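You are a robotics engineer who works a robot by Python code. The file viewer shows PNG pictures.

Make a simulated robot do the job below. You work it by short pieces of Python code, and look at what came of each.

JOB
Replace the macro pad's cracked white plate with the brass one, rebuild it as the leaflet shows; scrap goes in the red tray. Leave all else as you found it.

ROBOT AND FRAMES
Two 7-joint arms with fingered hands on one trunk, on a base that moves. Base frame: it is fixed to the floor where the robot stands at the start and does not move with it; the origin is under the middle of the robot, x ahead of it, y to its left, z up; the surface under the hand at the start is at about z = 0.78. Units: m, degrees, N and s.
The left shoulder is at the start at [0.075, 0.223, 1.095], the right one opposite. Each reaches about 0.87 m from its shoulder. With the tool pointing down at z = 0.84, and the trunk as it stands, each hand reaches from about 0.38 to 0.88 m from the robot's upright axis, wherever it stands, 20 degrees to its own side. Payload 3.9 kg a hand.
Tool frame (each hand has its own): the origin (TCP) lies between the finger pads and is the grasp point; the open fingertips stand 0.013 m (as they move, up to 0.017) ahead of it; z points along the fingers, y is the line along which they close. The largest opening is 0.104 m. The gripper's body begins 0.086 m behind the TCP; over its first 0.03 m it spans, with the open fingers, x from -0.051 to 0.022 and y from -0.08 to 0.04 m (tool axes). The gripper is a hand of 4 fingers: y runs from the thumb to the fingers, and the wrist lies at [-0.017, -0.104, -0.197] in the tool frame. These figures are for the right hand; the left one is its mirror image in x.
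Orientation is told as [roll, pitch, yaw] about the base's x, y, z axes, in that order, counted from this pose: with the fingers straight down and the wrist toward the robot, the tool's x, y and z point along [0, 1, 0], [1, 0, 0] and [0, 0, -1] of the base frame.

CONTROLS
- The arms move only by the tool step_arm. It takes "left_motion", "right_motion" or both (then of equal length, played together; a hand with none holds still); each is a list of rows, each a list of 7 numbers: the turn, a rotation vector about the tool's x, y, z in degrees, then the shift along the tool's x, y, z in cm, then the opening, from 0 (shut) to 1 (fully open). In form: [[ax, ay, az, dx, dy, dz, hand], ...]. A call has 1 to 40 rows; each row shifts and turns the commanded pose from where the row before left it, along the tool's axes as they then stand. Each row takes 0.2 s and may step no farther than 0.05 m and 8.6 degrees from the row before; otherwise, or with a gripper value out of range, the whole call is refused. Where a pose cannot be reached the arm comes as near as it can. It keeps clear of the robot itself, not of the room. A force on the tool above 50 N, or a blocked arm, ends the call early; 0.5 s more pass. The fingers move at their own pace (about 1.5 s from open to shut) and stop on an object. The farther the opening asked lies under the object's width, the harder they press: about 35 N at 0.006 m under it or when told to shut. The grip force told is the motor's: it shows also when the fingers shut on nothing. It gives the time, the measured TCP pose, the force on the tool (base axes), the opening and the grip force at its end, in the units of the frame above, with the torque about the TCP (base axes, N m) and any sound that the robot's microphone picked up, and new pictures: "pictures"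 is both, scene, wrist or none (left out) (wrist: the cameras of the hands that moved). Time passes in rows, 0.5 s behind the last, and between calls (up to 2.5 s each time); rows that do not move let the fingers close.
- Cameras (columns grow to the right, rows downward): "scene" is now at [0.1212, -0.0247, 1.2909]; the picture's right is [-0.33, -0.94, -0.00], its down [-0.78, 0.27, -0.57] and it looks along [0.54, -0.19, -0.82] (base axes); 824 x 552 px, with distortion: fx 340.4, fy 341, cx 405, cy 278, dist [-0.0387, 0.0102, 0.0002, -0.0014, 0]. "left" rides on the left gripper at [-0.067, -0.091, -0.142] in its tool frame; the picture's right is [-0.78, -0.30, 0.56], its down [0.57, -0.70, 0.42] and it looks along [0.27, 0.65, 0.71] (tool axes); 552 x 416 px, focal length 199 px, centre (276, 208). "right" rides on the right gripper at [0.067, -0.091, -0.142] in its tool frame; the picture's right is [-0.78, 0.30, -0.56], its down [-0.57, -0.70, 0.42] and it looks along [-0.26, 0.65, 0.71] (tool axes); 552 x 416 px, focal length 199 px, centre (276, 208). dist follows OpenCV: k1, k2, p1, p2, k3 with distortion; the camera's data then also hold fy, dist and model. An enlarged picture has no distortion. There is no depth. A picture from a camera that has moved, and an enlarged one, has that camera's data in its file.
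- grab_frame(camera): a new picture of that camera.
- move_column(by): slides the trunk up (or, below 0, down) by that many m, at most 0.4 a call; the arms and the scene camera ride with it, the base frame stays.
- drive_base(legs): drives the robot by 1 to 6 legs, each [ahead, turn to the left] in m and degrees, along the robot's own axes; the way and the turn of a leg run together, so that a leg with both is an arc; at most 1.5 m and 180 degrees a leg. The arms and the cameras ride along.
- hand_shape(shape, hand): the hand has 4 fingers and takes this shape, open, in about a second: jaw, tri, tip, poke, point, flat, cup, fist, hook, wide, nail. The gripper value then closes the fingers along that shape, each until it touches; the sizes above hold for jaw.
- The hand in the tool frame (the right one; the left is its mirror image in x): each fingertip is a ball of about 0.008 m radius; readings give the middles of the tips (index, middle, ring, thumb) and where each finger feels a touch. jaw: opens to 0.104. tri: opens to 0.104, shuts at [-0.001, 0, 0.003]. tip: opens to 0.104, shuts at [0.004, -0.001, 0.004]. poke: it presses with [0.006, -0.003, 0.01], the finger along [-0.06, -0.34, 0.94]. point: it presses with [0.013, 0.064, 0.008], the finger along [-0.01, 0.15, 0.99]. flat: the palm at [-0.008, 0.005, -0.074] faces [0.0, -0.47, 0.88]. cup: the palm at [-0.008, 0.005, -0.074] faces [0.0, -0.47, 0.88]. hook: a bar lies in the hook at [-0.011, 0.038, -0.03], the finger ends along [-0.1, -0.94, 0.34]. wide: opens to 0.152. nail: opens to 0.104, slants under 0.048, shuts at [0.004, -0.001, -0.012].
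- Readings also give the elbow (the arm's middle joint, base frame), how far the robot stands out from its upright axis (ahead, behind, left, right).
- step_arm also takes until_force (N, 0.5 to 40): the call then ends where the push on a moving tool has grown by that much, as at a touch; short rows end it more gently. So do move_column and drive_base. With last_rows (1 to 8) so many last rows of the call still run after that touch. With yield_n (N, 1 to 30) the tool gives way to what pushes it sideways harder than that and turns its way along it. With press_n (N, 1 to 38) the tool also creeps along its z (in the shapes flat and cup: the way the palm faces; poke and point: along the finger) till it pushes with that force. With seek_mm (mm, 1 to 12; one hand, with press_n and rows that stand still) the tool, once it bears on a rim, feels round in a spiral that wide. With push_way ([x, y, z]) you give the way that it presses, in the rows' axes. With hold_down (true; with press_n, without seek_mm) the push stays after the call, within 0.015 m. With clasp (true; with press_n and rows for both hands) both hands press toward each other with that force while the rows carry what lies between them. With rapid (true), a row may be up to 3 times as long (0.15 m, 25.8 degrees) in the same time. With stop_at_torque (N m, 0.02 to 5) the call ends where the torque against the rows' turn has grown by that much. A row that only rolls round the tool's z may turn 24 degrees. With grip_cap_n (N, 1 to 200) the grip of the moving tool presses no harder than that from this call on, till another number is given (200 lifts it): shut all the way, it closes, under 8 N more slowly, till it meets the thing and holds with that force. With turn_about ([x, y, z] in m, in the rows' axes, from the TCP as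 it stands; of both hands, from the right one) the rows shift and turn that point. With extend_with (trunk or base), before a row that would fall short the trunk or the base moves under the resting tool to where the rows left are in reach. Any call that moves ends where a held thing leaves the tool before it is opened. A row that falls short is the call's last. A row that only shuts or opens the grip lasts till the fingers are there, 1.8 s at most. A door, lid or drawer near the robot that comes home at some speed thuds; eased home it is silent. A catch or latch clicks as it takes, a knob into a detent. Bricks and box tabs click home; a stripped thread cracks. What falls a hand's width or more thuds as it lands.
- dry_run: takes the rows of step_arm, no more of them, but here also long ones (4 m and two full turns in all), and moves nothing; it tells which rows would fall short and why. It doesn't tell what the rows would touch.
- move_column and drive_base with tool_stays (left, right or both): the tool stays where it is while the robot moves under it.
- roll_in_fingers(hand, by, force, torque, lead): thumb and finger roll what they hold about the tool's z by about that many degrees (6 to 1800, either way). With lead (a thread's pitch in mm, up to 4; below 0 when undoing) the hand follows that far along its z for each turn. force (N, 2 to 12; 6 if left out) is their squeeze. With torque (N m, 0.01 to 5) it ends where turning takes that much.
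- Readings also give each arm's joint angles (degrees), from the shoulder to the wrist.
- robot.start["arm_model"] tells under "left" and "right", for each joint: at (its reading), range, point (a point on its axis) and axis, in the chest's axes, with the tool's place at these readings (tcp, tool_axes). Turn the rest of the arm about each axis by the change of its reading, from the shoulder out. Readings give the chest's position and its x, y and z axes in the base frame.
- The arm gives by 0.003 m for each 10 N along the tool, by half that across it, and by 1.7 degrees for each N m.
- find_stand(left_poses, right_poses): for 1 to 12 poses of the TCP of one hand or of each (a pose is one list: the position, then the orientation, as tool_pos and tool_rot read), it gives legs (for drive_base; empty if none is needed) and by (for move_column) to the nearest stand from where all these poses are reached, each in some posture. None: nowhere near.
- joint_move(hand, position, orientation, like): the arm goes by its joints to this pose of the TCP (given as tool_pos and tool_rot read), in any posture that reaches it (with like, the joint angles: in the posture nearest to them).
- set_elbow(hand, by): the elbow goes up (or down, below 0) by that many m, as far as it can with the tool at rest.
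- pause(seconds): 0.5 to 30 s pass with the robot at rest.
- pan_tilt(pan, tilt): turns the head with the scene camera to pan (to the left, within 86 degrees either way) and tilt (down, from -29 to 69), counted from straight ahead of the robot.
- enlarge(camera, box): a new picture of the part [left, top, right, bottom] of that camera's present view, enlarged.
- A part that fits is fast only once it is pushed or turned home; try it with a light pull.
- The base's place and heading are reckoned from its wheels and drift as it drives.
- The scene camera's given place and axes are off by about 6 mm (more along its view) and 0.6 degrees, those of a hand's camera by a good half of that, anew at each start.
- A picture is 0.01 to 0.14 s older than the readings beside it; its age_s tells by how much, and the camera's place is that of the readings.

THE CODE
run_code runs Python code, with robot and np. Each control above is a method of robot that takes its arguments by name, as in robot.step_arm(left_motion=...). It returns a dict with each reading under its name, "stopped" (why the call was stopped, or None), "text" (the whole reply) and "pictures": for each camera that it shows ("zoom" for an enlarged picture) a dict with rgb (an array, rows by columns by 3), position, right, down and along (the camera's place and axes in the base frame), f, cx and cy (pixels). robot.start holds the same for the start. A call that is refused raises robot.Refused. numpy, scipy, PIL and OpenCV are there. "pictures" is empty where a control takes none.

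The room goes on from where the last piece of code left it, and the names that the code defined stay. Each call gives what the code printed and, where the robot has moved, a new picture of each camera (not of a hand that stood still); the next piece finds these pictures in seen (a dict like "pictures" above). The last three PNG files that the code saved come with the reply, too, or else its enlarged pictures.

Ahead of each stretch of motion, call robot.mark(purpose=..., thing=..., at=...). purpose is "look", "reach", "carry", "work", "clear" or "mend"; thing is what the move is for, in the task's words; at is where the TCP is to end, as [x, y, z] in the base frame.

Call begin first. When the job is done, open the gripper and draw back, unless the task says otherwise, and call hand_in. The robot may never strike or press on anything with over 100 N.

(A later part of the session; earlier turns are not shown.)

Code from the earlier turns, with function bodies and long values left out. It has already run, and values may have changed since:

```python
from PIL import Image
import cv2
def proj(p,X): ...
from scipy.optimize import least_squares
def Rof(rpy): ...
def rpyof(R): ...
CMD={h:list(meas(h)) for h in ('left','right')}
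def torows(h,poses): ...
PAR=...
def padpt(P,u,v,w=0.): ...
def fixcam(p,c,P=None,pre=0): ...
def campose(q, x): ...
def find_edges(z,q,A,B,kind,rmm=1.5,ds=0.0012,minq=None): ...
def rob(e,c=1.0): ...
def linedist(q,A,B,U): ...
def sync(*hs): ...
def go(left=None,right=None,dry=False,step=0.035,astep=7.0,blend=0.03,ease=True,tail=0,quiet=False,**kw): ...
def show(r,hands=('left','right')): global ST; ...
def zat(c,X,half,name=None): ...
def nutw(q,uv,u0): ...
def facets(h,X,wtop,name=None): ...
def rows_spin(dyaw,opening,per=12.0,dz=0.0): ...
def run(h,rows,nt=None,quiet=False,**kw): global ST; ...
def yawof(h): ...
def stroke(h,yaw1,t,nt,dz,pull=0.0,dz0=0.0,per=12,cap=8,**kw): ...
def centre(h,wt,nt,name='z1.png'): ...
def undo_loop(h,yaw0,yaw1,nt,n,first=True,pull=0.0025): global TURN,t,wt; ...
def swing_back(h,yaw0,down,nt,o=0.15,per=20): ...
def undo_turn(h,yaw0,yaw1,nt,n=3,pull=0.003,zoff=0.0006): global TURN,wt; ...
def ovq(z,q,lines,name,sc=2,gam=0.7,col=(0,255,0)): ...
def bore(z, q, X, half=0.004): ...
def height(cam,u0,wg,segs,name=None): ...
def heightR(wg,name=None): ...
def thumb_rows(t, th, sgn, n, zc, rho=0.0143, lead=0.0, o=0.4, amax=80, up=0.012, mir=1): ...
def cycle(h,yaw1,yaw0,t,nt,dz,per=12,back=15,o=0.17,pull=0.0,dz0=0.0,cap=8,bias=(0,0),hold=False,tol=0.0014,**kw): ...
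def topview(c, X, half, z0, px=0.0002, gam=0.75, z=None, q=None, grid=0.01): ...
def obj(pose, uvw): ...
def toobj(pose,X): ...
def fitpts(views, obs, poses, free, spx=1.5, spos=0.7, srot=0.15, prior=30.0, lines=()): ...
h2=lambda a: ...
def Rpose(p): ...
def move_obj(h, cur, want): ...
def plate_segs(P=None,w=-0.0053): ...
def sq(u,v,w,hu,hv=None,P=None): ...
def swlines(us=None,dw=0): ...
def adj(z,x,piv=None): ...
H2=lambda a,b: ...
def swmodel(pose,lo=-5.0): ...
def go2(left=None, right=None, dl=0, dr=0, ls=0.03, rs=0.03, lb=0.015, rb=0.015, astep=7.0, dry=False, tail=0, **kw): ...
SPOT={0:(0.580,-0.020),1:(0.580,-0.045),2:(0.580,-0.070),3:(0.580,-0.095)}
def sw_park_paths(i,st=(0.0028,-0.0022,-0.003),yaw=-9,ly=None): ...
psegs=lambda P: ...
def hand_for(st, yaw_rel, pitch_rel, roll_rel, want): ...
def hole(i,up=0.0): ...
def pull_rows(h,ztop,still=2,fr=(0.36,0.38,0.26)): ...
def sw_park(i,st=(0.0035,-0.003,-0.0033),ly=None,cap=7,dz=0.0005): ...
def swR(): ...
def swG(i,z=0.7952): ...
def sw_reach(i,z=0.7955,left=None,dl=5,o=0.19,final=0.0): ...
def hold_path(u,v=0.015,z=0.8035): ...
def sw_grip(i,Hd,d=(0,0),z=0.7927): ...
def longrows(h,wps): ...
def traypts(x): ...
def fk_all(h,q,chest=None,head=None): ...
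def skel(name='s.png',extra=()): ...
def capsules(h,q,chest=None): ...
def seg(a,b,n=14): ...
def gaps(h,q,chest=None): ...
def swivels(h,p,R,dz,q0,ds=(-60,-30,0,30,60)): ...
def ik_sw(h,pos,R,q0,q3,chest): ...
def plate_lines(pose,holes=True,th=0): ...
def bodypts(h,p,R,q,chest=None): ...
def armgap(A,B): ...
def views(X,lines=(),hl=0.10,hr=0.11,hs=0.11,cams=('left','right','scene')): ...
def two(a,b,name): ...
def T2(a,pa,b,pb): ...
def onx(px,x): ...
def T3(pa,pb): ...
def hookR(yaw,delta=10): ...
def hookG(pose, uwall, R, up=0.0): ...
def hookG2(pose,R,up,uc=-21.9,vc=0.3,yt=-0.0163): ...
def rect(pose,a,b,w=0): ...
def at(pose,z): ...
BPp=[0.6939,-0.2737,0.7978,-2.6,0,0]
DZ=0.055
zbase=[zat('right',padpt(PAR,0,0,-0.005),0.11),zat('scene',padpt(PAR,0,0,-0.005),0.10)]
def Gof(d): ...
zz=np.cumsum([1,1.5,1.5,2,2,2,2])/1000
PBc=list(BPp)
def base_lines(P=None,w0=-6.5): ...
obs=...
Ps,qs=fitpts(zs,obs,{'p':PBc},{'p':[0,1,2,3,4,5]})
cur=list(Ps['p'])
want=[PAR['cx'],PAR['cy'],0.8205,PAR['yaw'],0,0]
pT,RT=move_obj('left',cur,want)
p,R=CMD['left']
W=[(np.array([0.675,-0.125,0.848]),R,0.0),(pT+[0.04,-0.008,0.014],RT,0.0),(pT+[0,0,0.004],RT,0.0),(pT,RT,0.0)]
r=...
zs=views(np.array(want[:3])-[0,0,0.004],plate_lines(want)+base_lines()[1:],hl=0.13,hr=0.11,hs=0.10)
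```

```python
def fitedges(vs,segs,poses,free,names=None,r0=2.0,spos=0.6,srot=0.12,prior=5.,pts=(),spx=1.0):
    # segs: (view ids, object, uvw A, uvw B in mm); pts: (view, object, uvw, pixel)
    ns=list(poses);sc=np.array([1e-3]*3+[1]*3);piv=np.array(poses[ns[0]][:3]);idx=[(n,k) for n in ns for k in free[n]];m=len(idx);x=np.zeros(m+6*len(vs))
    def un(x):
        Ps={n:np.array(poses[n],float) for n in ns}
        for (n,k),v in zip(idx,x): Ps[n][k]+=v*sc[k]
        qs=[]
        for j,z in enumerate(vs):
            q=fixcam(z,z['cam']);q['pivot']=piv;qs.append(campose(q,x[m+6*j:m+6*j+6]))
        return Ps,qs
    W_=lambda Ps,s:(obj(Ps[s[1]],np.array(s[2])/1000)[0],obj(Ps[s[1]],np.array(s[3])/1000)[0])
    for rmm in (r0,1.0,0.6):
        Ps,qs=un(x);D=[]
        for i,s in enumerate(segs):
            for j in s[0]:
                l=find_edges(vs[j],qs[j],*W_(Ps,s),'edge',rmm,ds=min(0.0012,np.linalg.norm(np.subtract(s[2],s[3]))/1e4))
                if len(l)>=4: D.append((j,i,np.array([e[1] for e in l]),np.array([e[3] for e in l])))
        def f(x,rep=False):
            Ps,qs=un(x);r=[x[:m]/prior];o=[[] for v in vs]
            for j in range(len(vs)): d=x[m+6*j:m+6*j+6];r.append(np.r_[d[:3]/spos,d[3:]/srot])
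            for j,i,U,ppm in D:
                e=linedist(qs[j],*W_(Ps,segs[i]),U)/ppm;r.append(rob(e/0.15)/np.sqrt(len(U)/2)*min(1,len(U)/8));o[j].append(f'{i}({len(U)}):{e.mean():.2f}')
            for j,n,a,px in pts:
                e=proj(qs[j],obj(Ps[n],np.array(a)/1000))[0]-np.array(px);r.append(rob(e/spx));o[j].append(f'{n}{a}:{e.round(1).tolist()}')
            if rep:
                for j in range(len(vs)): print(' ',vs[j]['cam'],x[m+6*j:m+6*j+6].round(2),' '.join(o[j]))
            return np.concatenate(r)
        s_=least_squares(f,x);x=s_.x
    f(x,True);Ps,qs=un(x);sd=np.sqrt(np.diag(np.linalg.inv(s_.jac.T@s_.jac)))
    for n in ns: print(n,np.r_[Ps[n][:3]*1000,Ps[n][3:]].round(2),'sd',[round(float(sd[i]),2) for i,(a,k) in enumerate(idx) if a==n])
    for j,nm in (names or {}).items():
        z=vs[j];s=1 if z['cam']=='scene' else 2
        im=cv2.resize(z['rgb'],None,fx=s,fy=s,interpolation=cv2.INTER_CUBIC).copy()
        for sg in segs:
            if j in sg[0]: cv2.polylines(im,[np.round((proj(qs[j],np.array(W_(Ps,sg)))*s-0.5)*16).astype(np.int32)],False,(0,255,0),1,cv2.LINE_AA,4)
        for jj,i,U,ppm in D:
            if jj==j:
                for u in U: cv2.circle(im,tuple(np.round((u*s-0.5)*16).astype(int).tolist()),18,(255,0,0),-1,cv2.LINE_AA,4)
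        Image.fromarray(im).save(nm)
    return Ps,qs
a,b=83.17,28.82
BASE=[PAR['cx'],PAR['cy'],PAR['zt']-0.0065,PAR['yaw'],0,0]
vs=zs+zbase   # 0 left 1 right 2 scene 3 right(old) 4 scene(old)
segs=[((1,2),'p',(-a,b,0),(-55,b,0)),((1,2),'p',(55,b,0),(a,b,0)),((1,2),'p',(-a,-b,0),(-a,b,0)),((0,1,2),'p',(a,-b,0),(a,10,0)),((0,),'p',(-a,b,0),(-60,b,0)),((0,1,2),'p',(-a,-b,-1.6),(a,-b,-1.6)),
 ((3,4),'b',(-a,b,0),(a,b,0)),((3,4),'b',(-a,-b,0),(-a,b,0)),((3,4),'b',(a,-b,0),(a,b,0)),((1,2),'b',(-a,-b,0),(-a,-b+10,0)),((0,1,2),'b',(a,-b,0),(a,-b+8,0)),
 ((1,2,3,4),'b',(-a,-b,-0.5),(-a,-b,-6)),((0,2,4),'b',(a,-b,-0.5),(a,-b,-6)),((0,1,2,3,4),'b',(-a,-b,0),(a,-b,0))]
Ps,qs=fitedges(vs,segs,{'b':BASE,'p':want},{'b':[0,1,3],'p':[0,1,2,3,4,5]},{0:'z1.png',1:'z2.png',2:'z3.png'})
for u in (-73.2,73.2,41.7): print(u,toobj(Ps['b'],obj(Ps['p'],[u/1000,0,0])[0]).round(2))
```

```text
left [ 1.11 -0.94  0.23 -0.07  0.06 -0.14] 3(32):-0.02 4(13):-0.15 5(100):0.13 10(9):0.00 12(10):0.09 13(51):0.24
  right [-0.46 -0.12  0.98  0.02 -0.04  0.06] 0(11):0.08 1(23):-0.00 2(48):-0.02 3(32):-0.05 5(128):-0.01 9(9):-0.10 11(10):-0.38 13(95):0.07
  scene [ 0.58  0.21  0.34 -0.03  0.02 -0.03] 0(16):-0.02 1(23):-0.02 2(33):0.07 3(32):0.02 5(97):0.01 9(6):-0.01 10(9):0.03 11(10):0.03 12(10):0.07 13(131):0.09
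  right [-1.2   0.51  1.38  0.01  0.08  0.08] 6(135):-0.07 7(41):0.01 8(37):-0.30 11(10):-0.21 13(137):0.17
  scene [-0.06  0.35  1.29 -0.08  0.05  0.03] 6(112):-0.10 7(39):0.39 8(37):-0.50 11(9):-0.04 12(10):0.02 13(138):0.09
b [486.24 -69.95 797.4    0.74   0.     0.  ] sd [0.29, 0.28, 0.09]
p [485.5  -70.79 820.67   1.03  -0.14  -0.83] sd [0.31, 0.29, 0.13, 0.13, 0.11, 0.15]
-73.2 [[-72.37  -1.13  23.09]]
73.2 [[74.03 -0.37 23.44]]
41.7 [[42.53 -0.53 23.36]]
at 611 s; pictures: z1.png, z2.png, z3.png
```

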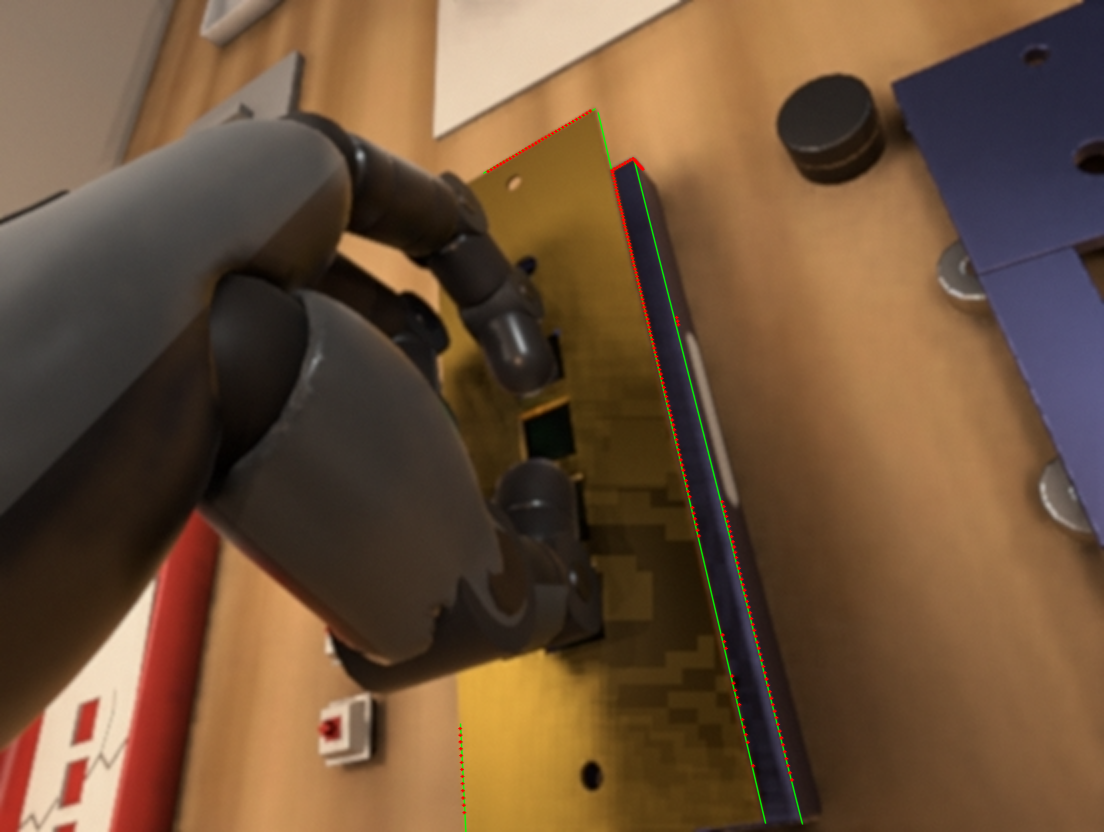

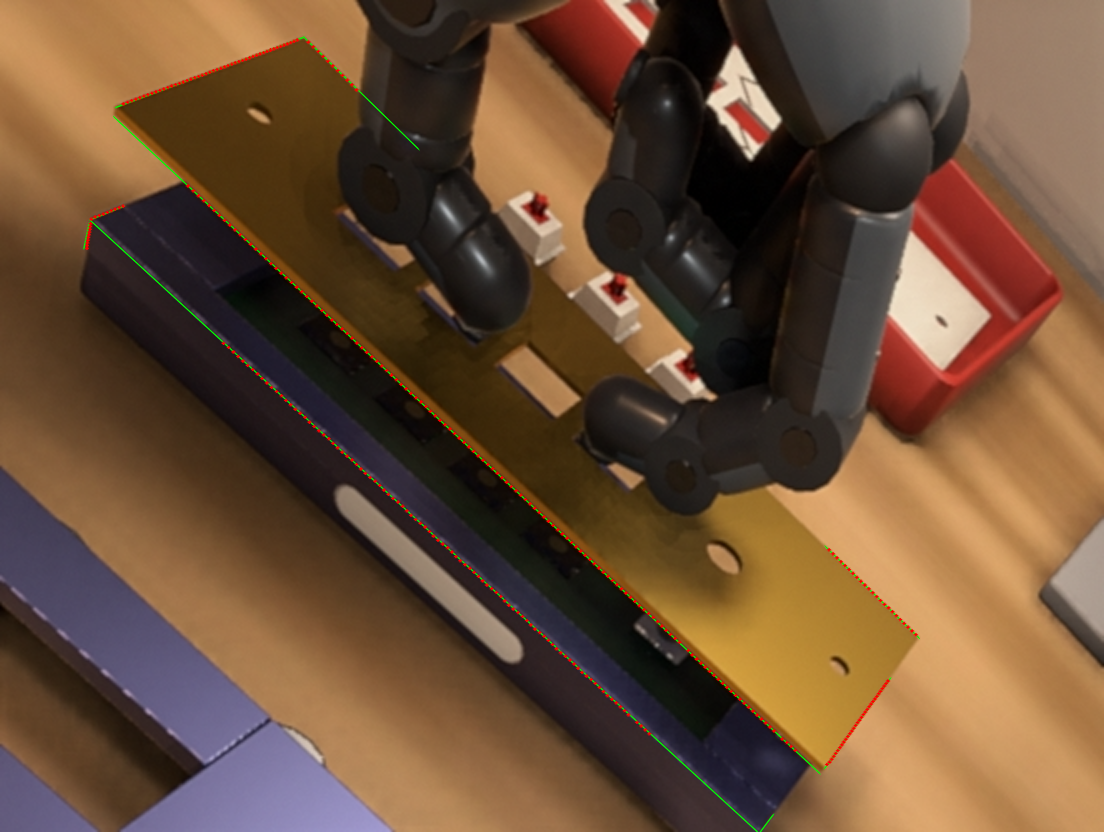

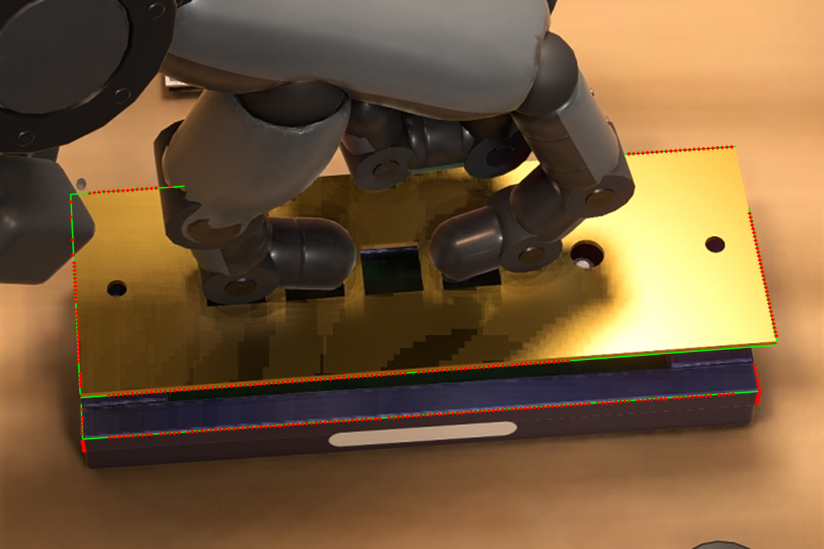

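```python
BASE=list(Ps['b']);cur=list(Ps['p'])
want=[BASE[0],BASE[1],BASE[2]+0.0177,BASE[3],0,0]
pT,RT=move_obj('left',cur,want);p,R=CMD['left']
r=go(left=[(pT+[0,0,0.003],RT,0.0),(pT,RT,0.0)],step=0.0018,blend=0.0005)
print(r.get('left_touch'))
zs=[zat('left',np.array(want[:3])-[0,0,0.004],0.13),zat('right',np.array(want[:3])-[0,0,0.004],0.11),zat('scene',np.array(want[:3])-[0,0,0.004],0.10)]
Ps,qs=fitedges(zs+zbase,segs,{'b':BASE,'p':want},{'b':[0,1,3],'p':[0,1,2,3,4,5]},r0=1.5)
for u in (-73.2,73.2,41.7): print(u,toobj(Ps['b'],obj(Ps['p'],[u/1000,0,0])[0]).round(2))
def tile(items,name,n=3,size=360):
    ims=[]
    for c,X,half in items:
        z=zat(c,X,max(half,0.02 if c=='scene' else 0.0),None);q=fixcam(z,c);uv=proj(q,X)[0];d=(np.asarray(X)-q['position'])@q['along'];k=size/2/(half*q['f']/d)
        M=np.array([[k,0,size/2-k*uv[0]+0.5*k-0.5],[0,k,size/2-k*uv[1]+0.5*k-0.5]]);ims.append(cv2.warpAffine(z['rgb'],M,(size,size),flags=cv2.INTER_CUBIC))
    while len(ims)%n: ims.append(ims[0]*0)
    Image.fromarray(np.vstack([np.hstack(ims[i:i+n]) for i in range(0,len(ims),n)])).save(name)
tile([(c,obj(Ps['p'],[u/1000,0,0])[0],0.009) for c in ('scene','left','right') for u in (-73.2,41.7,73.2)],'z1.png')
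```

```text
t=612.4 stopped=None
 left: pos [0.4901, -0.063, 0.8084] rot [-1.1, 0.5, -75.9] F [-0.9, -0.8, -0.4] T [0.01, -0.02, -0.01] w 0.0172 gf 5.1 tips [-0.0095, 0.0152, -0.0114] [-0.0016, -0.0177, -0.0126]
 extra {'left_touch': [[-0.0062, 0.0113, -0.0052], None, None, [-0.0046, -0.0129, -0.0043]]}
  left cmd-aim [-0.2  0.1 -0.2] cam-cmd [ 0.4 -0.2 -1.4] read-cmd [-0.5 -1.3 -0.4] rot cam-cmd [0.14 0.06 0.22]
[[-0.0062, 0.0113, -0.0052], None, None, [-0.0046, -0.0129, -0.0043]]
  left [ 0.36 -0.04  0.57 -0.03  0.02  0.09] 3(32):-0.08 4(13):0.02 5(109):0.44 10(8):0.04 12(10):-0.01 13(53):-0.79
  right [-0.18 -0.3   0.86  0.04 -0.01  0.04] 0(12):-0.01 1(23):-0.02 2(48):0.06 3(32):-0.06 5(133):-0.08 9(10):-0.04 10(10):-0.01 11(10):-0.04 13(93):0.25
  scene [ 0.56  0.02  0.46 -0.01  0.03 -0.02] 0(18):-0.06 1(23):-0.03 2(39):0.07 3(32):-0.03 5(87):-0.03 9(7):-0.01 10(10):0.04 11(10):-0.01 12(10):0.06 13(127):0.49
  right [-0.88  0.16  1.41  0.09  0.08 -0.01] 6(135):-0.06 7(41):0.01 8(37):-0.20 11(10):-0.15 13(138):0.18
  scene [ 0.14  0.15  1.51  0.    0.05 -0.1 ] 6(111):-0.07 7(37):0.34 8(37):-0.51 11(8):-0.04 12(10):0.03 13(138):0.15
b [486.62 -70.2  797.4    0.37   0.     0.  ] sd [0.29, 0.28, 0.1]
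p [485.88 -69.88 814.51   0.98  -0.11   0.19] sd [0.31, 0.29, 0.13, 0.13, 0.11, 0.15]
-73.2 [[-73.52  -1.52  16.97]]
73.2 [[72.87  0.04 17.25]]
41.7 [[41.38 -0.29 17.19]]
at 612 s; pictures: scene, left, z1.png
```

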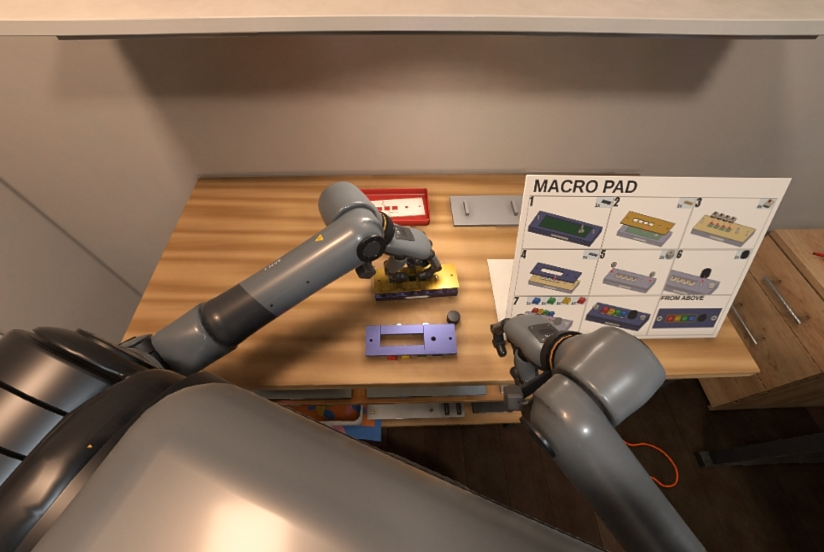

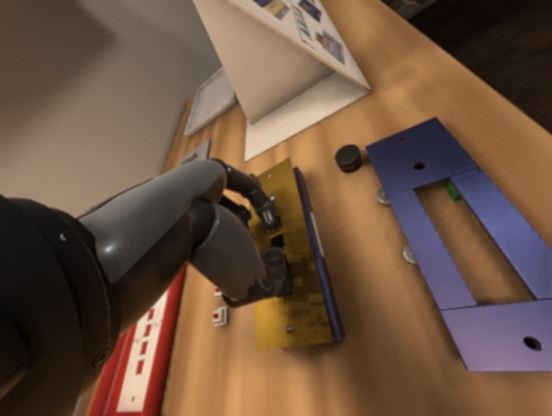

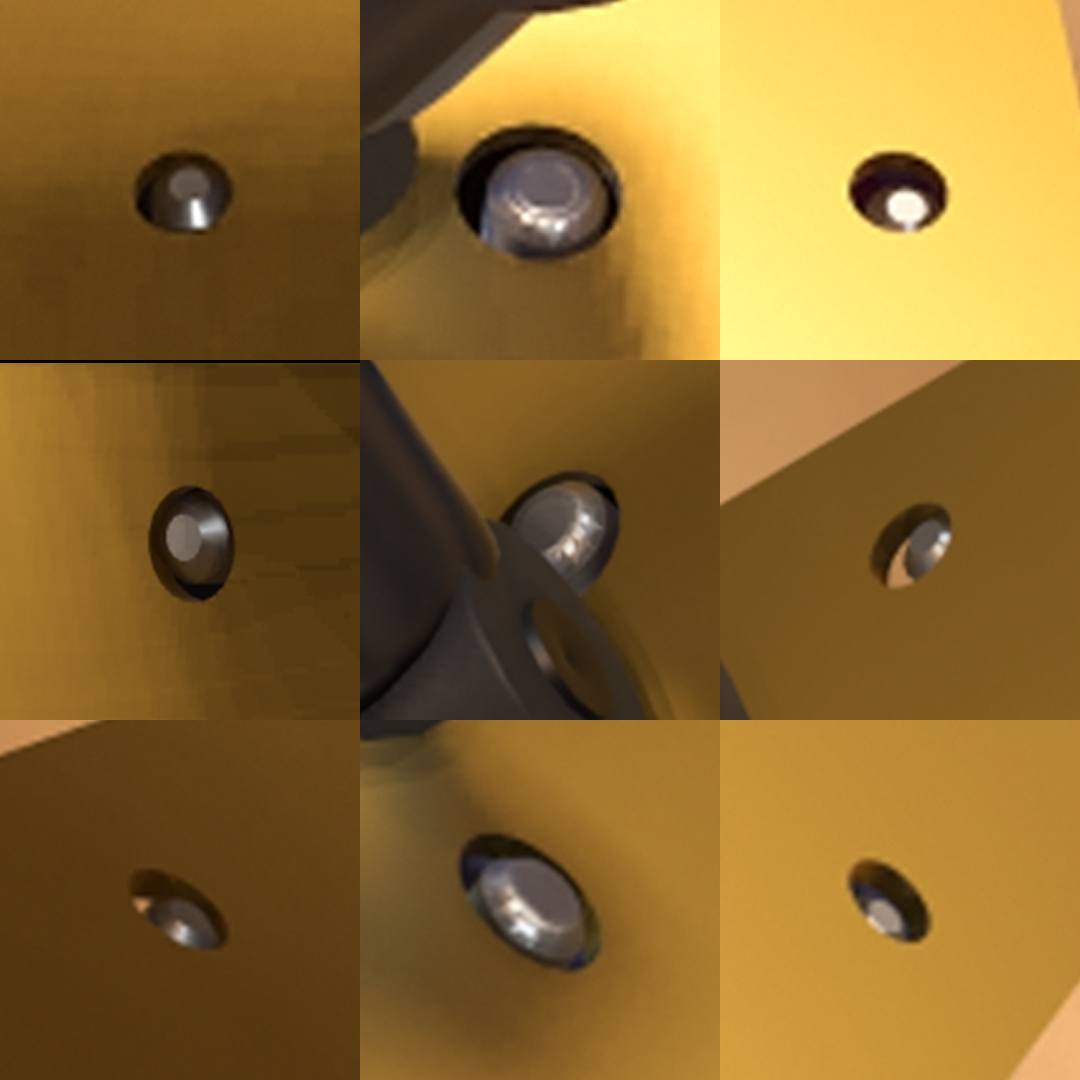

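```python
def off3(X,ds,pose,ppm=20.):
    A=[];B=[]
    for c,d in ds.items():
        z=zat(c,X,0.02 if c=='scene' else 0.009);q=fixcam(z,c);dd=(X-q['position'])@q['along'];k=ppm*1000/(q['f']/dd)
        J=np.array([(proj(q,X+e*1e-3)[0]-proj(q,X)[0])*k for e in (obj(pose,np.eye(3))-np.array(pose[:3]))]).T;A.append(J);B.append(d)
    A=np.vstack(A);B=np.concatenate(B);s=np.linalg.lstsq(A,B,rcond=None)[0];return s.round(2),(A@s-B).round(1)
P_=Ps['p']
print(off3(obj(P_,[-0.0732,0,0])[0],dict(scene=(4,-8),left=(-8,-5),right=(5,8)),P_))
print(off3(obj(P_,[0.0732,0,0])[0],dict(scene=(7,15),left=(16,-4),right=(-7,15)),P_))
print(off3(obj(P_,[0.0417,0,0])[0],dict(scene=(8,-6),right=(16,-9)),P_))
```

```text
(array([ 0.21,  0.59, -0.36]), array([ 0.1,  1.9,  0.9,  1.8,  3.4, -0.6]))
(array([ 0.24, -0.65, -0.47]), array([-1.2,  0.6, -0.6, -0.3,  0.6,  0.6]))
(array([ 0.34, -0.44,  1.21]), array([ 1.7, -1.1, -2. , -0.4]))
at 612 s; pictures: 4067_zoom.png, 4069_zoom.png, 4071_zoom.png
```

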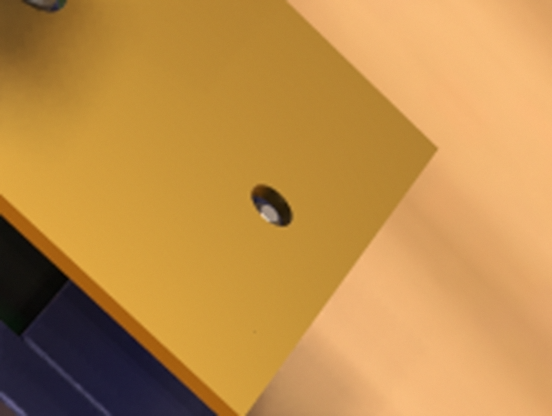

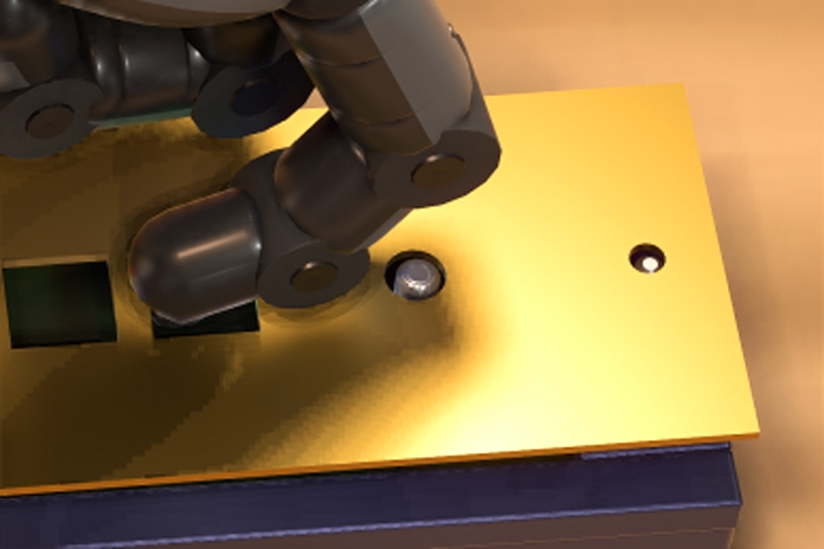

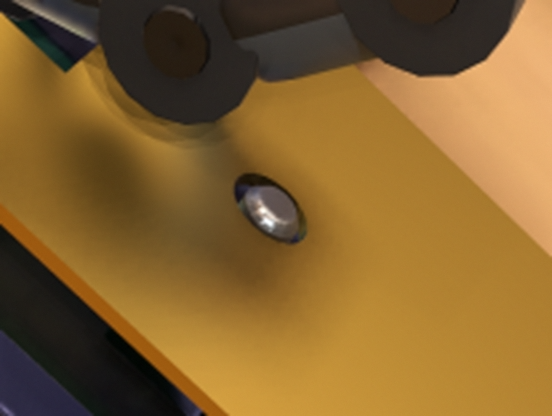

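```python
cur=list(Ps['p']);want=list(cur);want[3]-=0.49;want[1]-=0.00022;want[4]=0;want[5]=0
pT,RT=move_obj('left',cur,want);p,R=CMD['left']
zz=[0.3,1.2,2.5,4,5.8,7.6,9.2,10.3,11]
r=run('left',torows('left',[(pT-[0,0,z/1000],RT,0.0) for z in zz]),until_force=2)
print(CMD['left'][0]-pT,r.get('left_touch'))
w2=list(want);w2[2]+=CMD['left'][0][2]-pT[2]
zs=views(np.array(w2[:3]),plate_lines(w2),hl=0.13,hr=0.11,hs=0.10)
```

```text
t=614.7 stopped=None
 left: pos [0.49, -0.0613, 0.7969] rot [-1.1, 0.4, -76.3] F [0.3, 0.5, -1.4] T [0.01, 0.0, 0.03] w 0.0172 gf 4.8 tips [-0.0093, 0.0162, -0.0108] [-0.0002, -0.0173, -0.013]
 extra {'left_touch': [[-0.0069, 0.0105, -0.0052], None, None, [-0.0029, -0.0122, -0.0058]]}
[-0.0004 -0.     -0.0109] [[-0.0069, 0.0105, -0.0052], None, None, [-0.0029, -0.0122, -0.0058]]
at 615 s; pictures: scene, left, z1.png, z2.png, z3.png
```

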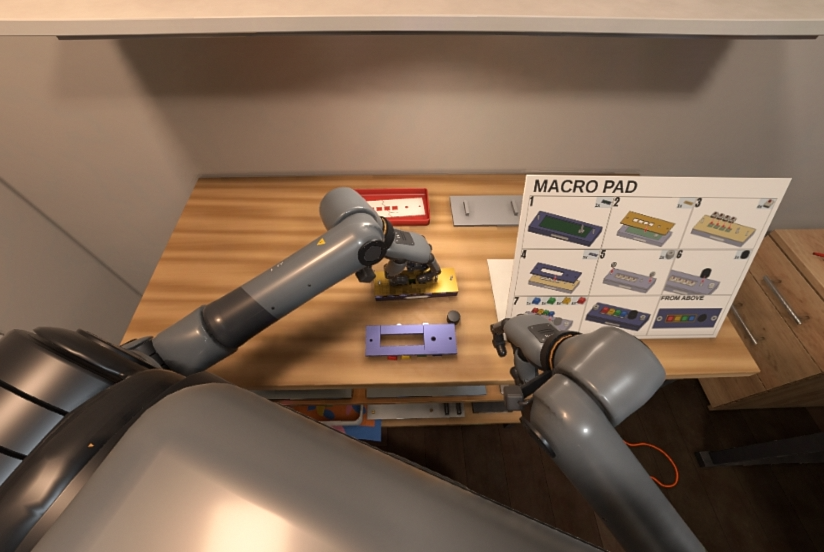

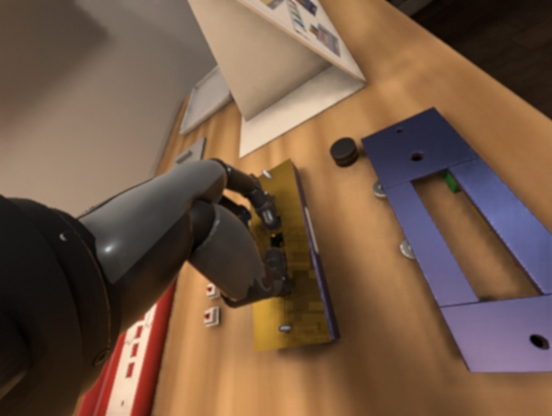

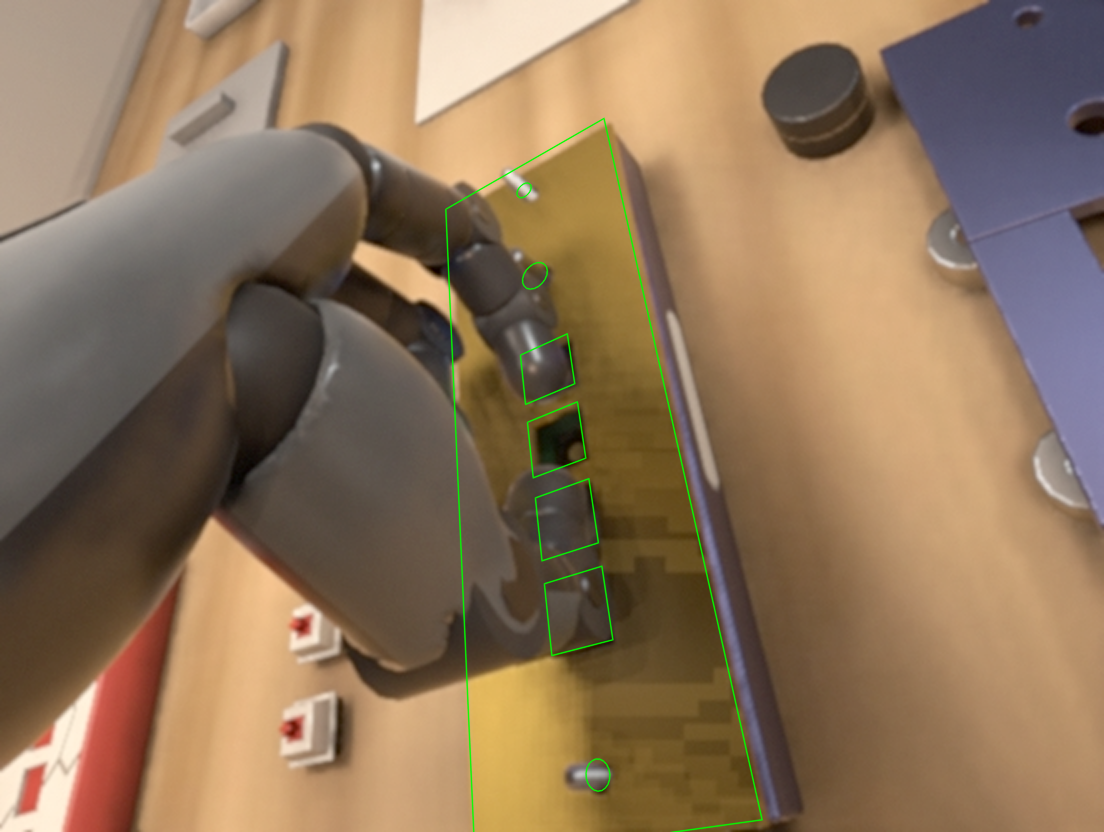

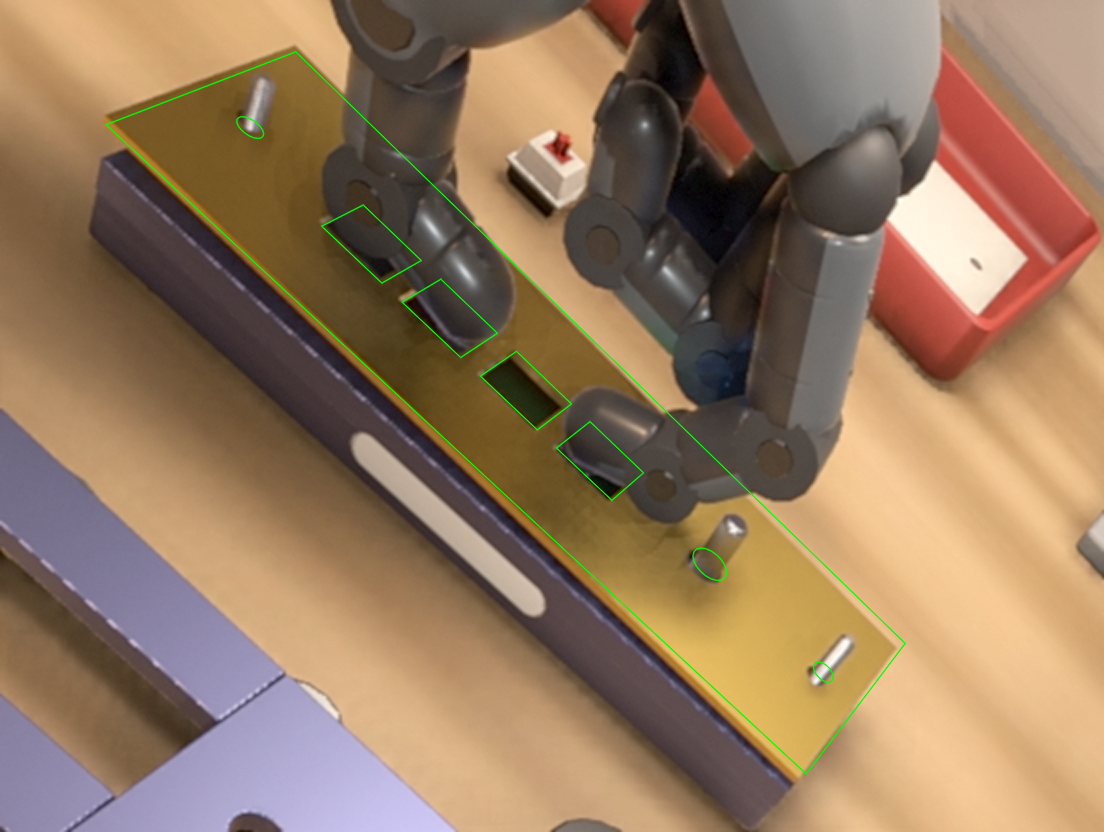

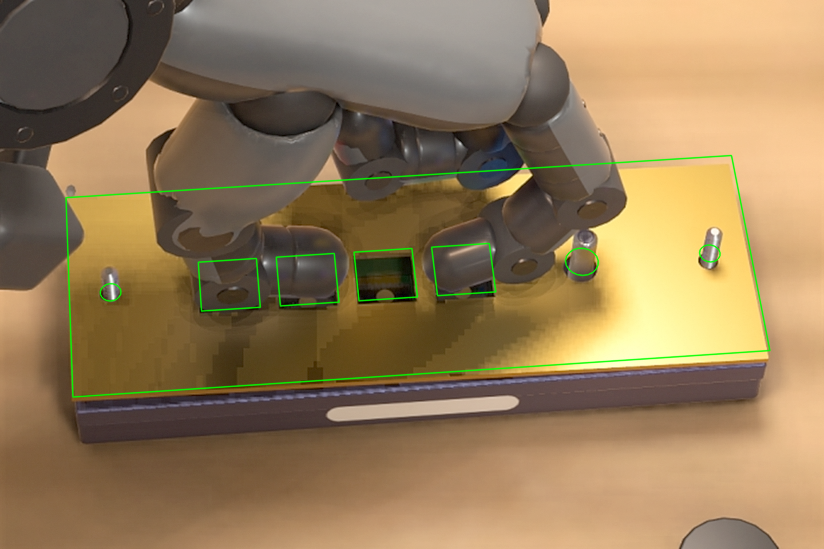

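```python
p,R=CMD['left']
LWAIT=(np.array([0.535,0.16,0.825]),Rof([0,0,-80]))
robot.mark(purpose='clear',thing='brass plate',at=LWAIT[0].tolist())
r=run('left',torows('left',[(p+[0,0.0003,0.0002],R,0.215),(p+[0,0.0004,0.0005],R,0.215),(p+[0,0.0004,0.002],R,0.215),(p+[0,0.0004,0.007],R,0.215)]))
print(r.get('left_touch'))
if r['stopped'] is None and not r.get('left_touch'):
    p,R=CMD['left']
    r=go(left=[(p+[0,0.003,0.026],R,0.215),(np.array([0.52,0.09,0.84]),LWAIT[1],0.215),(LWAIT[0],LWAIT[1],0.215)],step=0.028,blend=0.015)
PW=[BASE[0],BASE[1],BASE[2]+0.0016,BASE[3],0,0]
zs=views(np.array(PW[:3]),plate_lines(PW),hl=0.09,hr=0.11,hs=0.10)
```

```text
t=616.4 stopped=None
 left: pos [0.4903, -0.0627, 0.8043] rot [-0.9, 0.4, -76.3] F [0.8, 0.4, -0.2] T [-0.02, 0.03, 0.03] w 0.0223 gf 0.0 tips [-0.0088, 0.0189, -0.0112] [0.0001, -0.0199, -0.0129]
None
t=619.0 stopped=None
 left: pos [0.5347, 0.1599, 0.8271] rot [-0.1, -0.2, -79.9] F [0.0, -0.5, -0.3] T [-0.05, 0.0, -0.03] w 0.0222 gf 0.1 tips [-0.0086, 0.0179, -0.0115] [0.0001, -0.0199, -0.0129]
  left cmd-aim [ 0.1 -0.3  0.1] cam-cmd [-0.4  0.8  0.7] read-cmd [-0.4  0.2  2. ] rot cam-cmd [-0.1   0.04 -0.06]
at 619 s; pictures: scene, left, z1.png, z2.png, z3.png
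```

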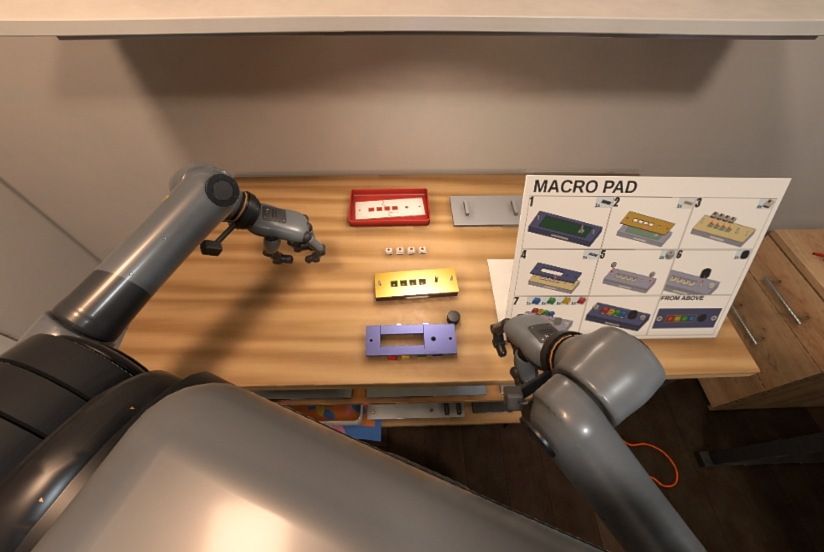

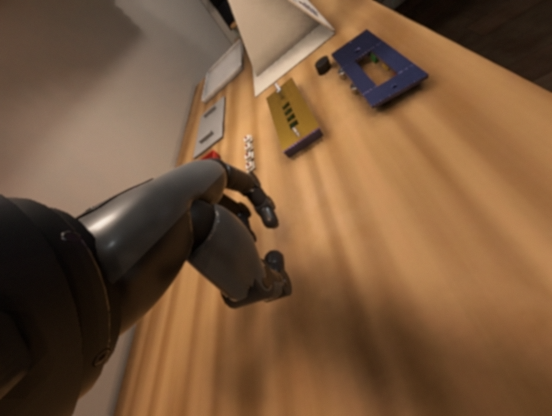

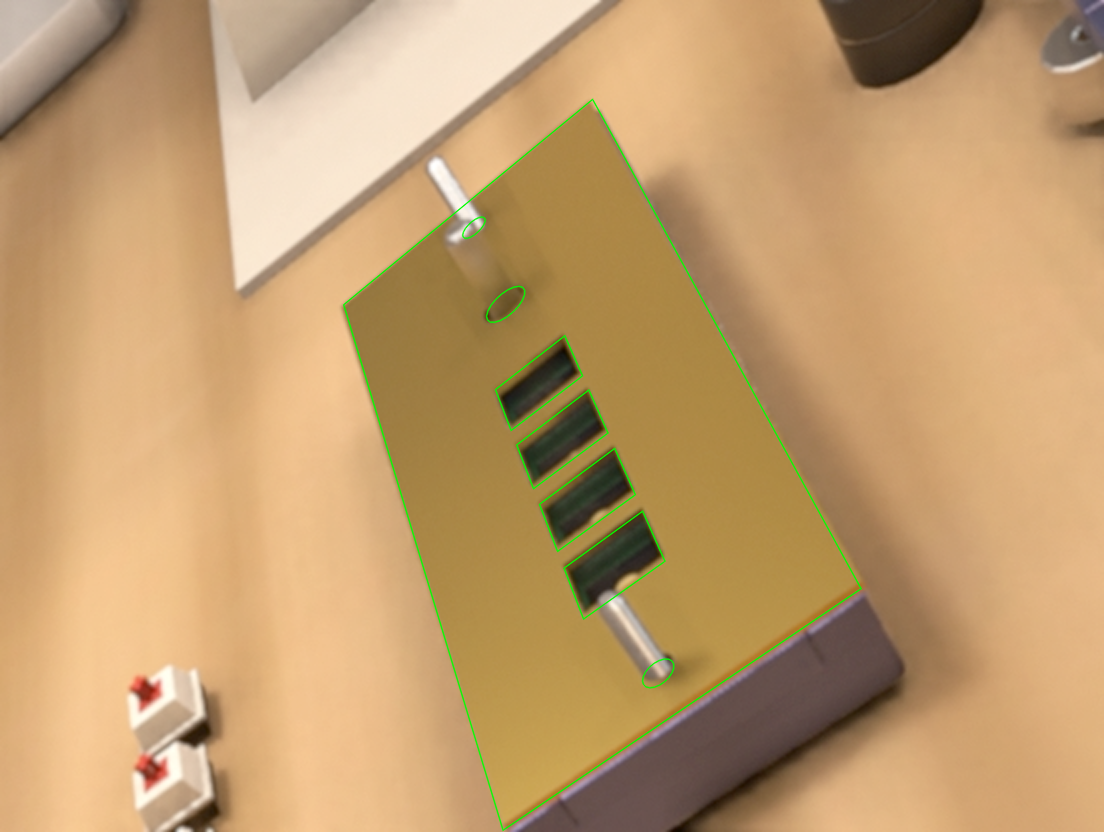

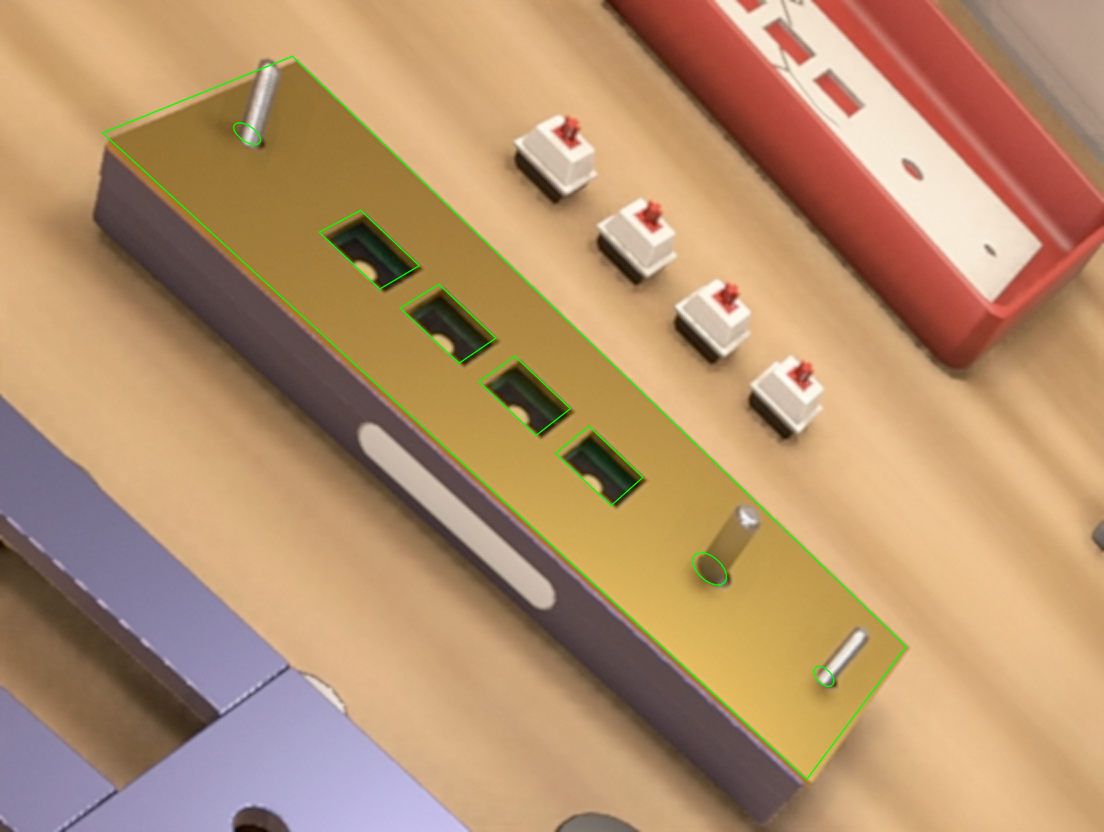

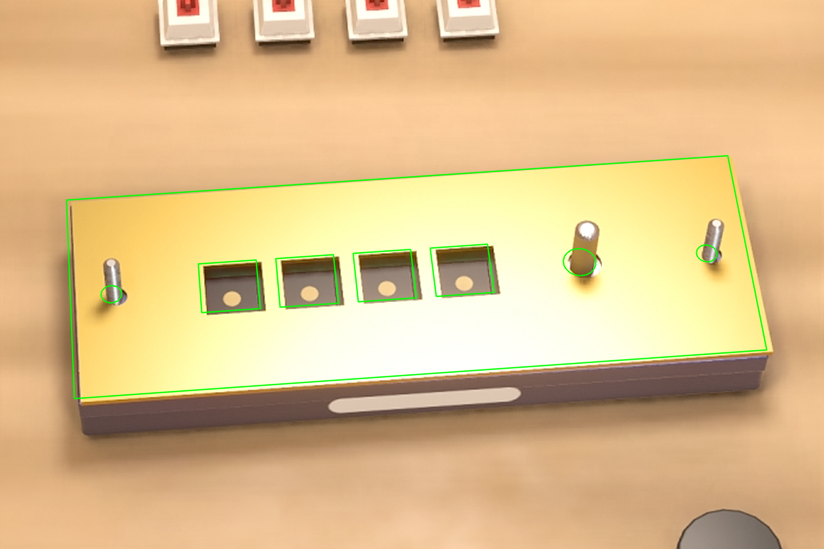

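```python
SW={i:[*SPOT[i],0.785,1.0,0,0] for i in range(4)}
Xs=np.array([0.58,-0.0575,0.787])
def swl(pose): return swmodel(pose)[:4]
zsw2=views(Xs,sum([swl(SW[i]) for i in range(4)],[]),hl=0.045,hr=0.055,hs=0.052)
zpl=zs
```

```text
at 619 s; pictures: z1.png, z2.png, z3.png
```

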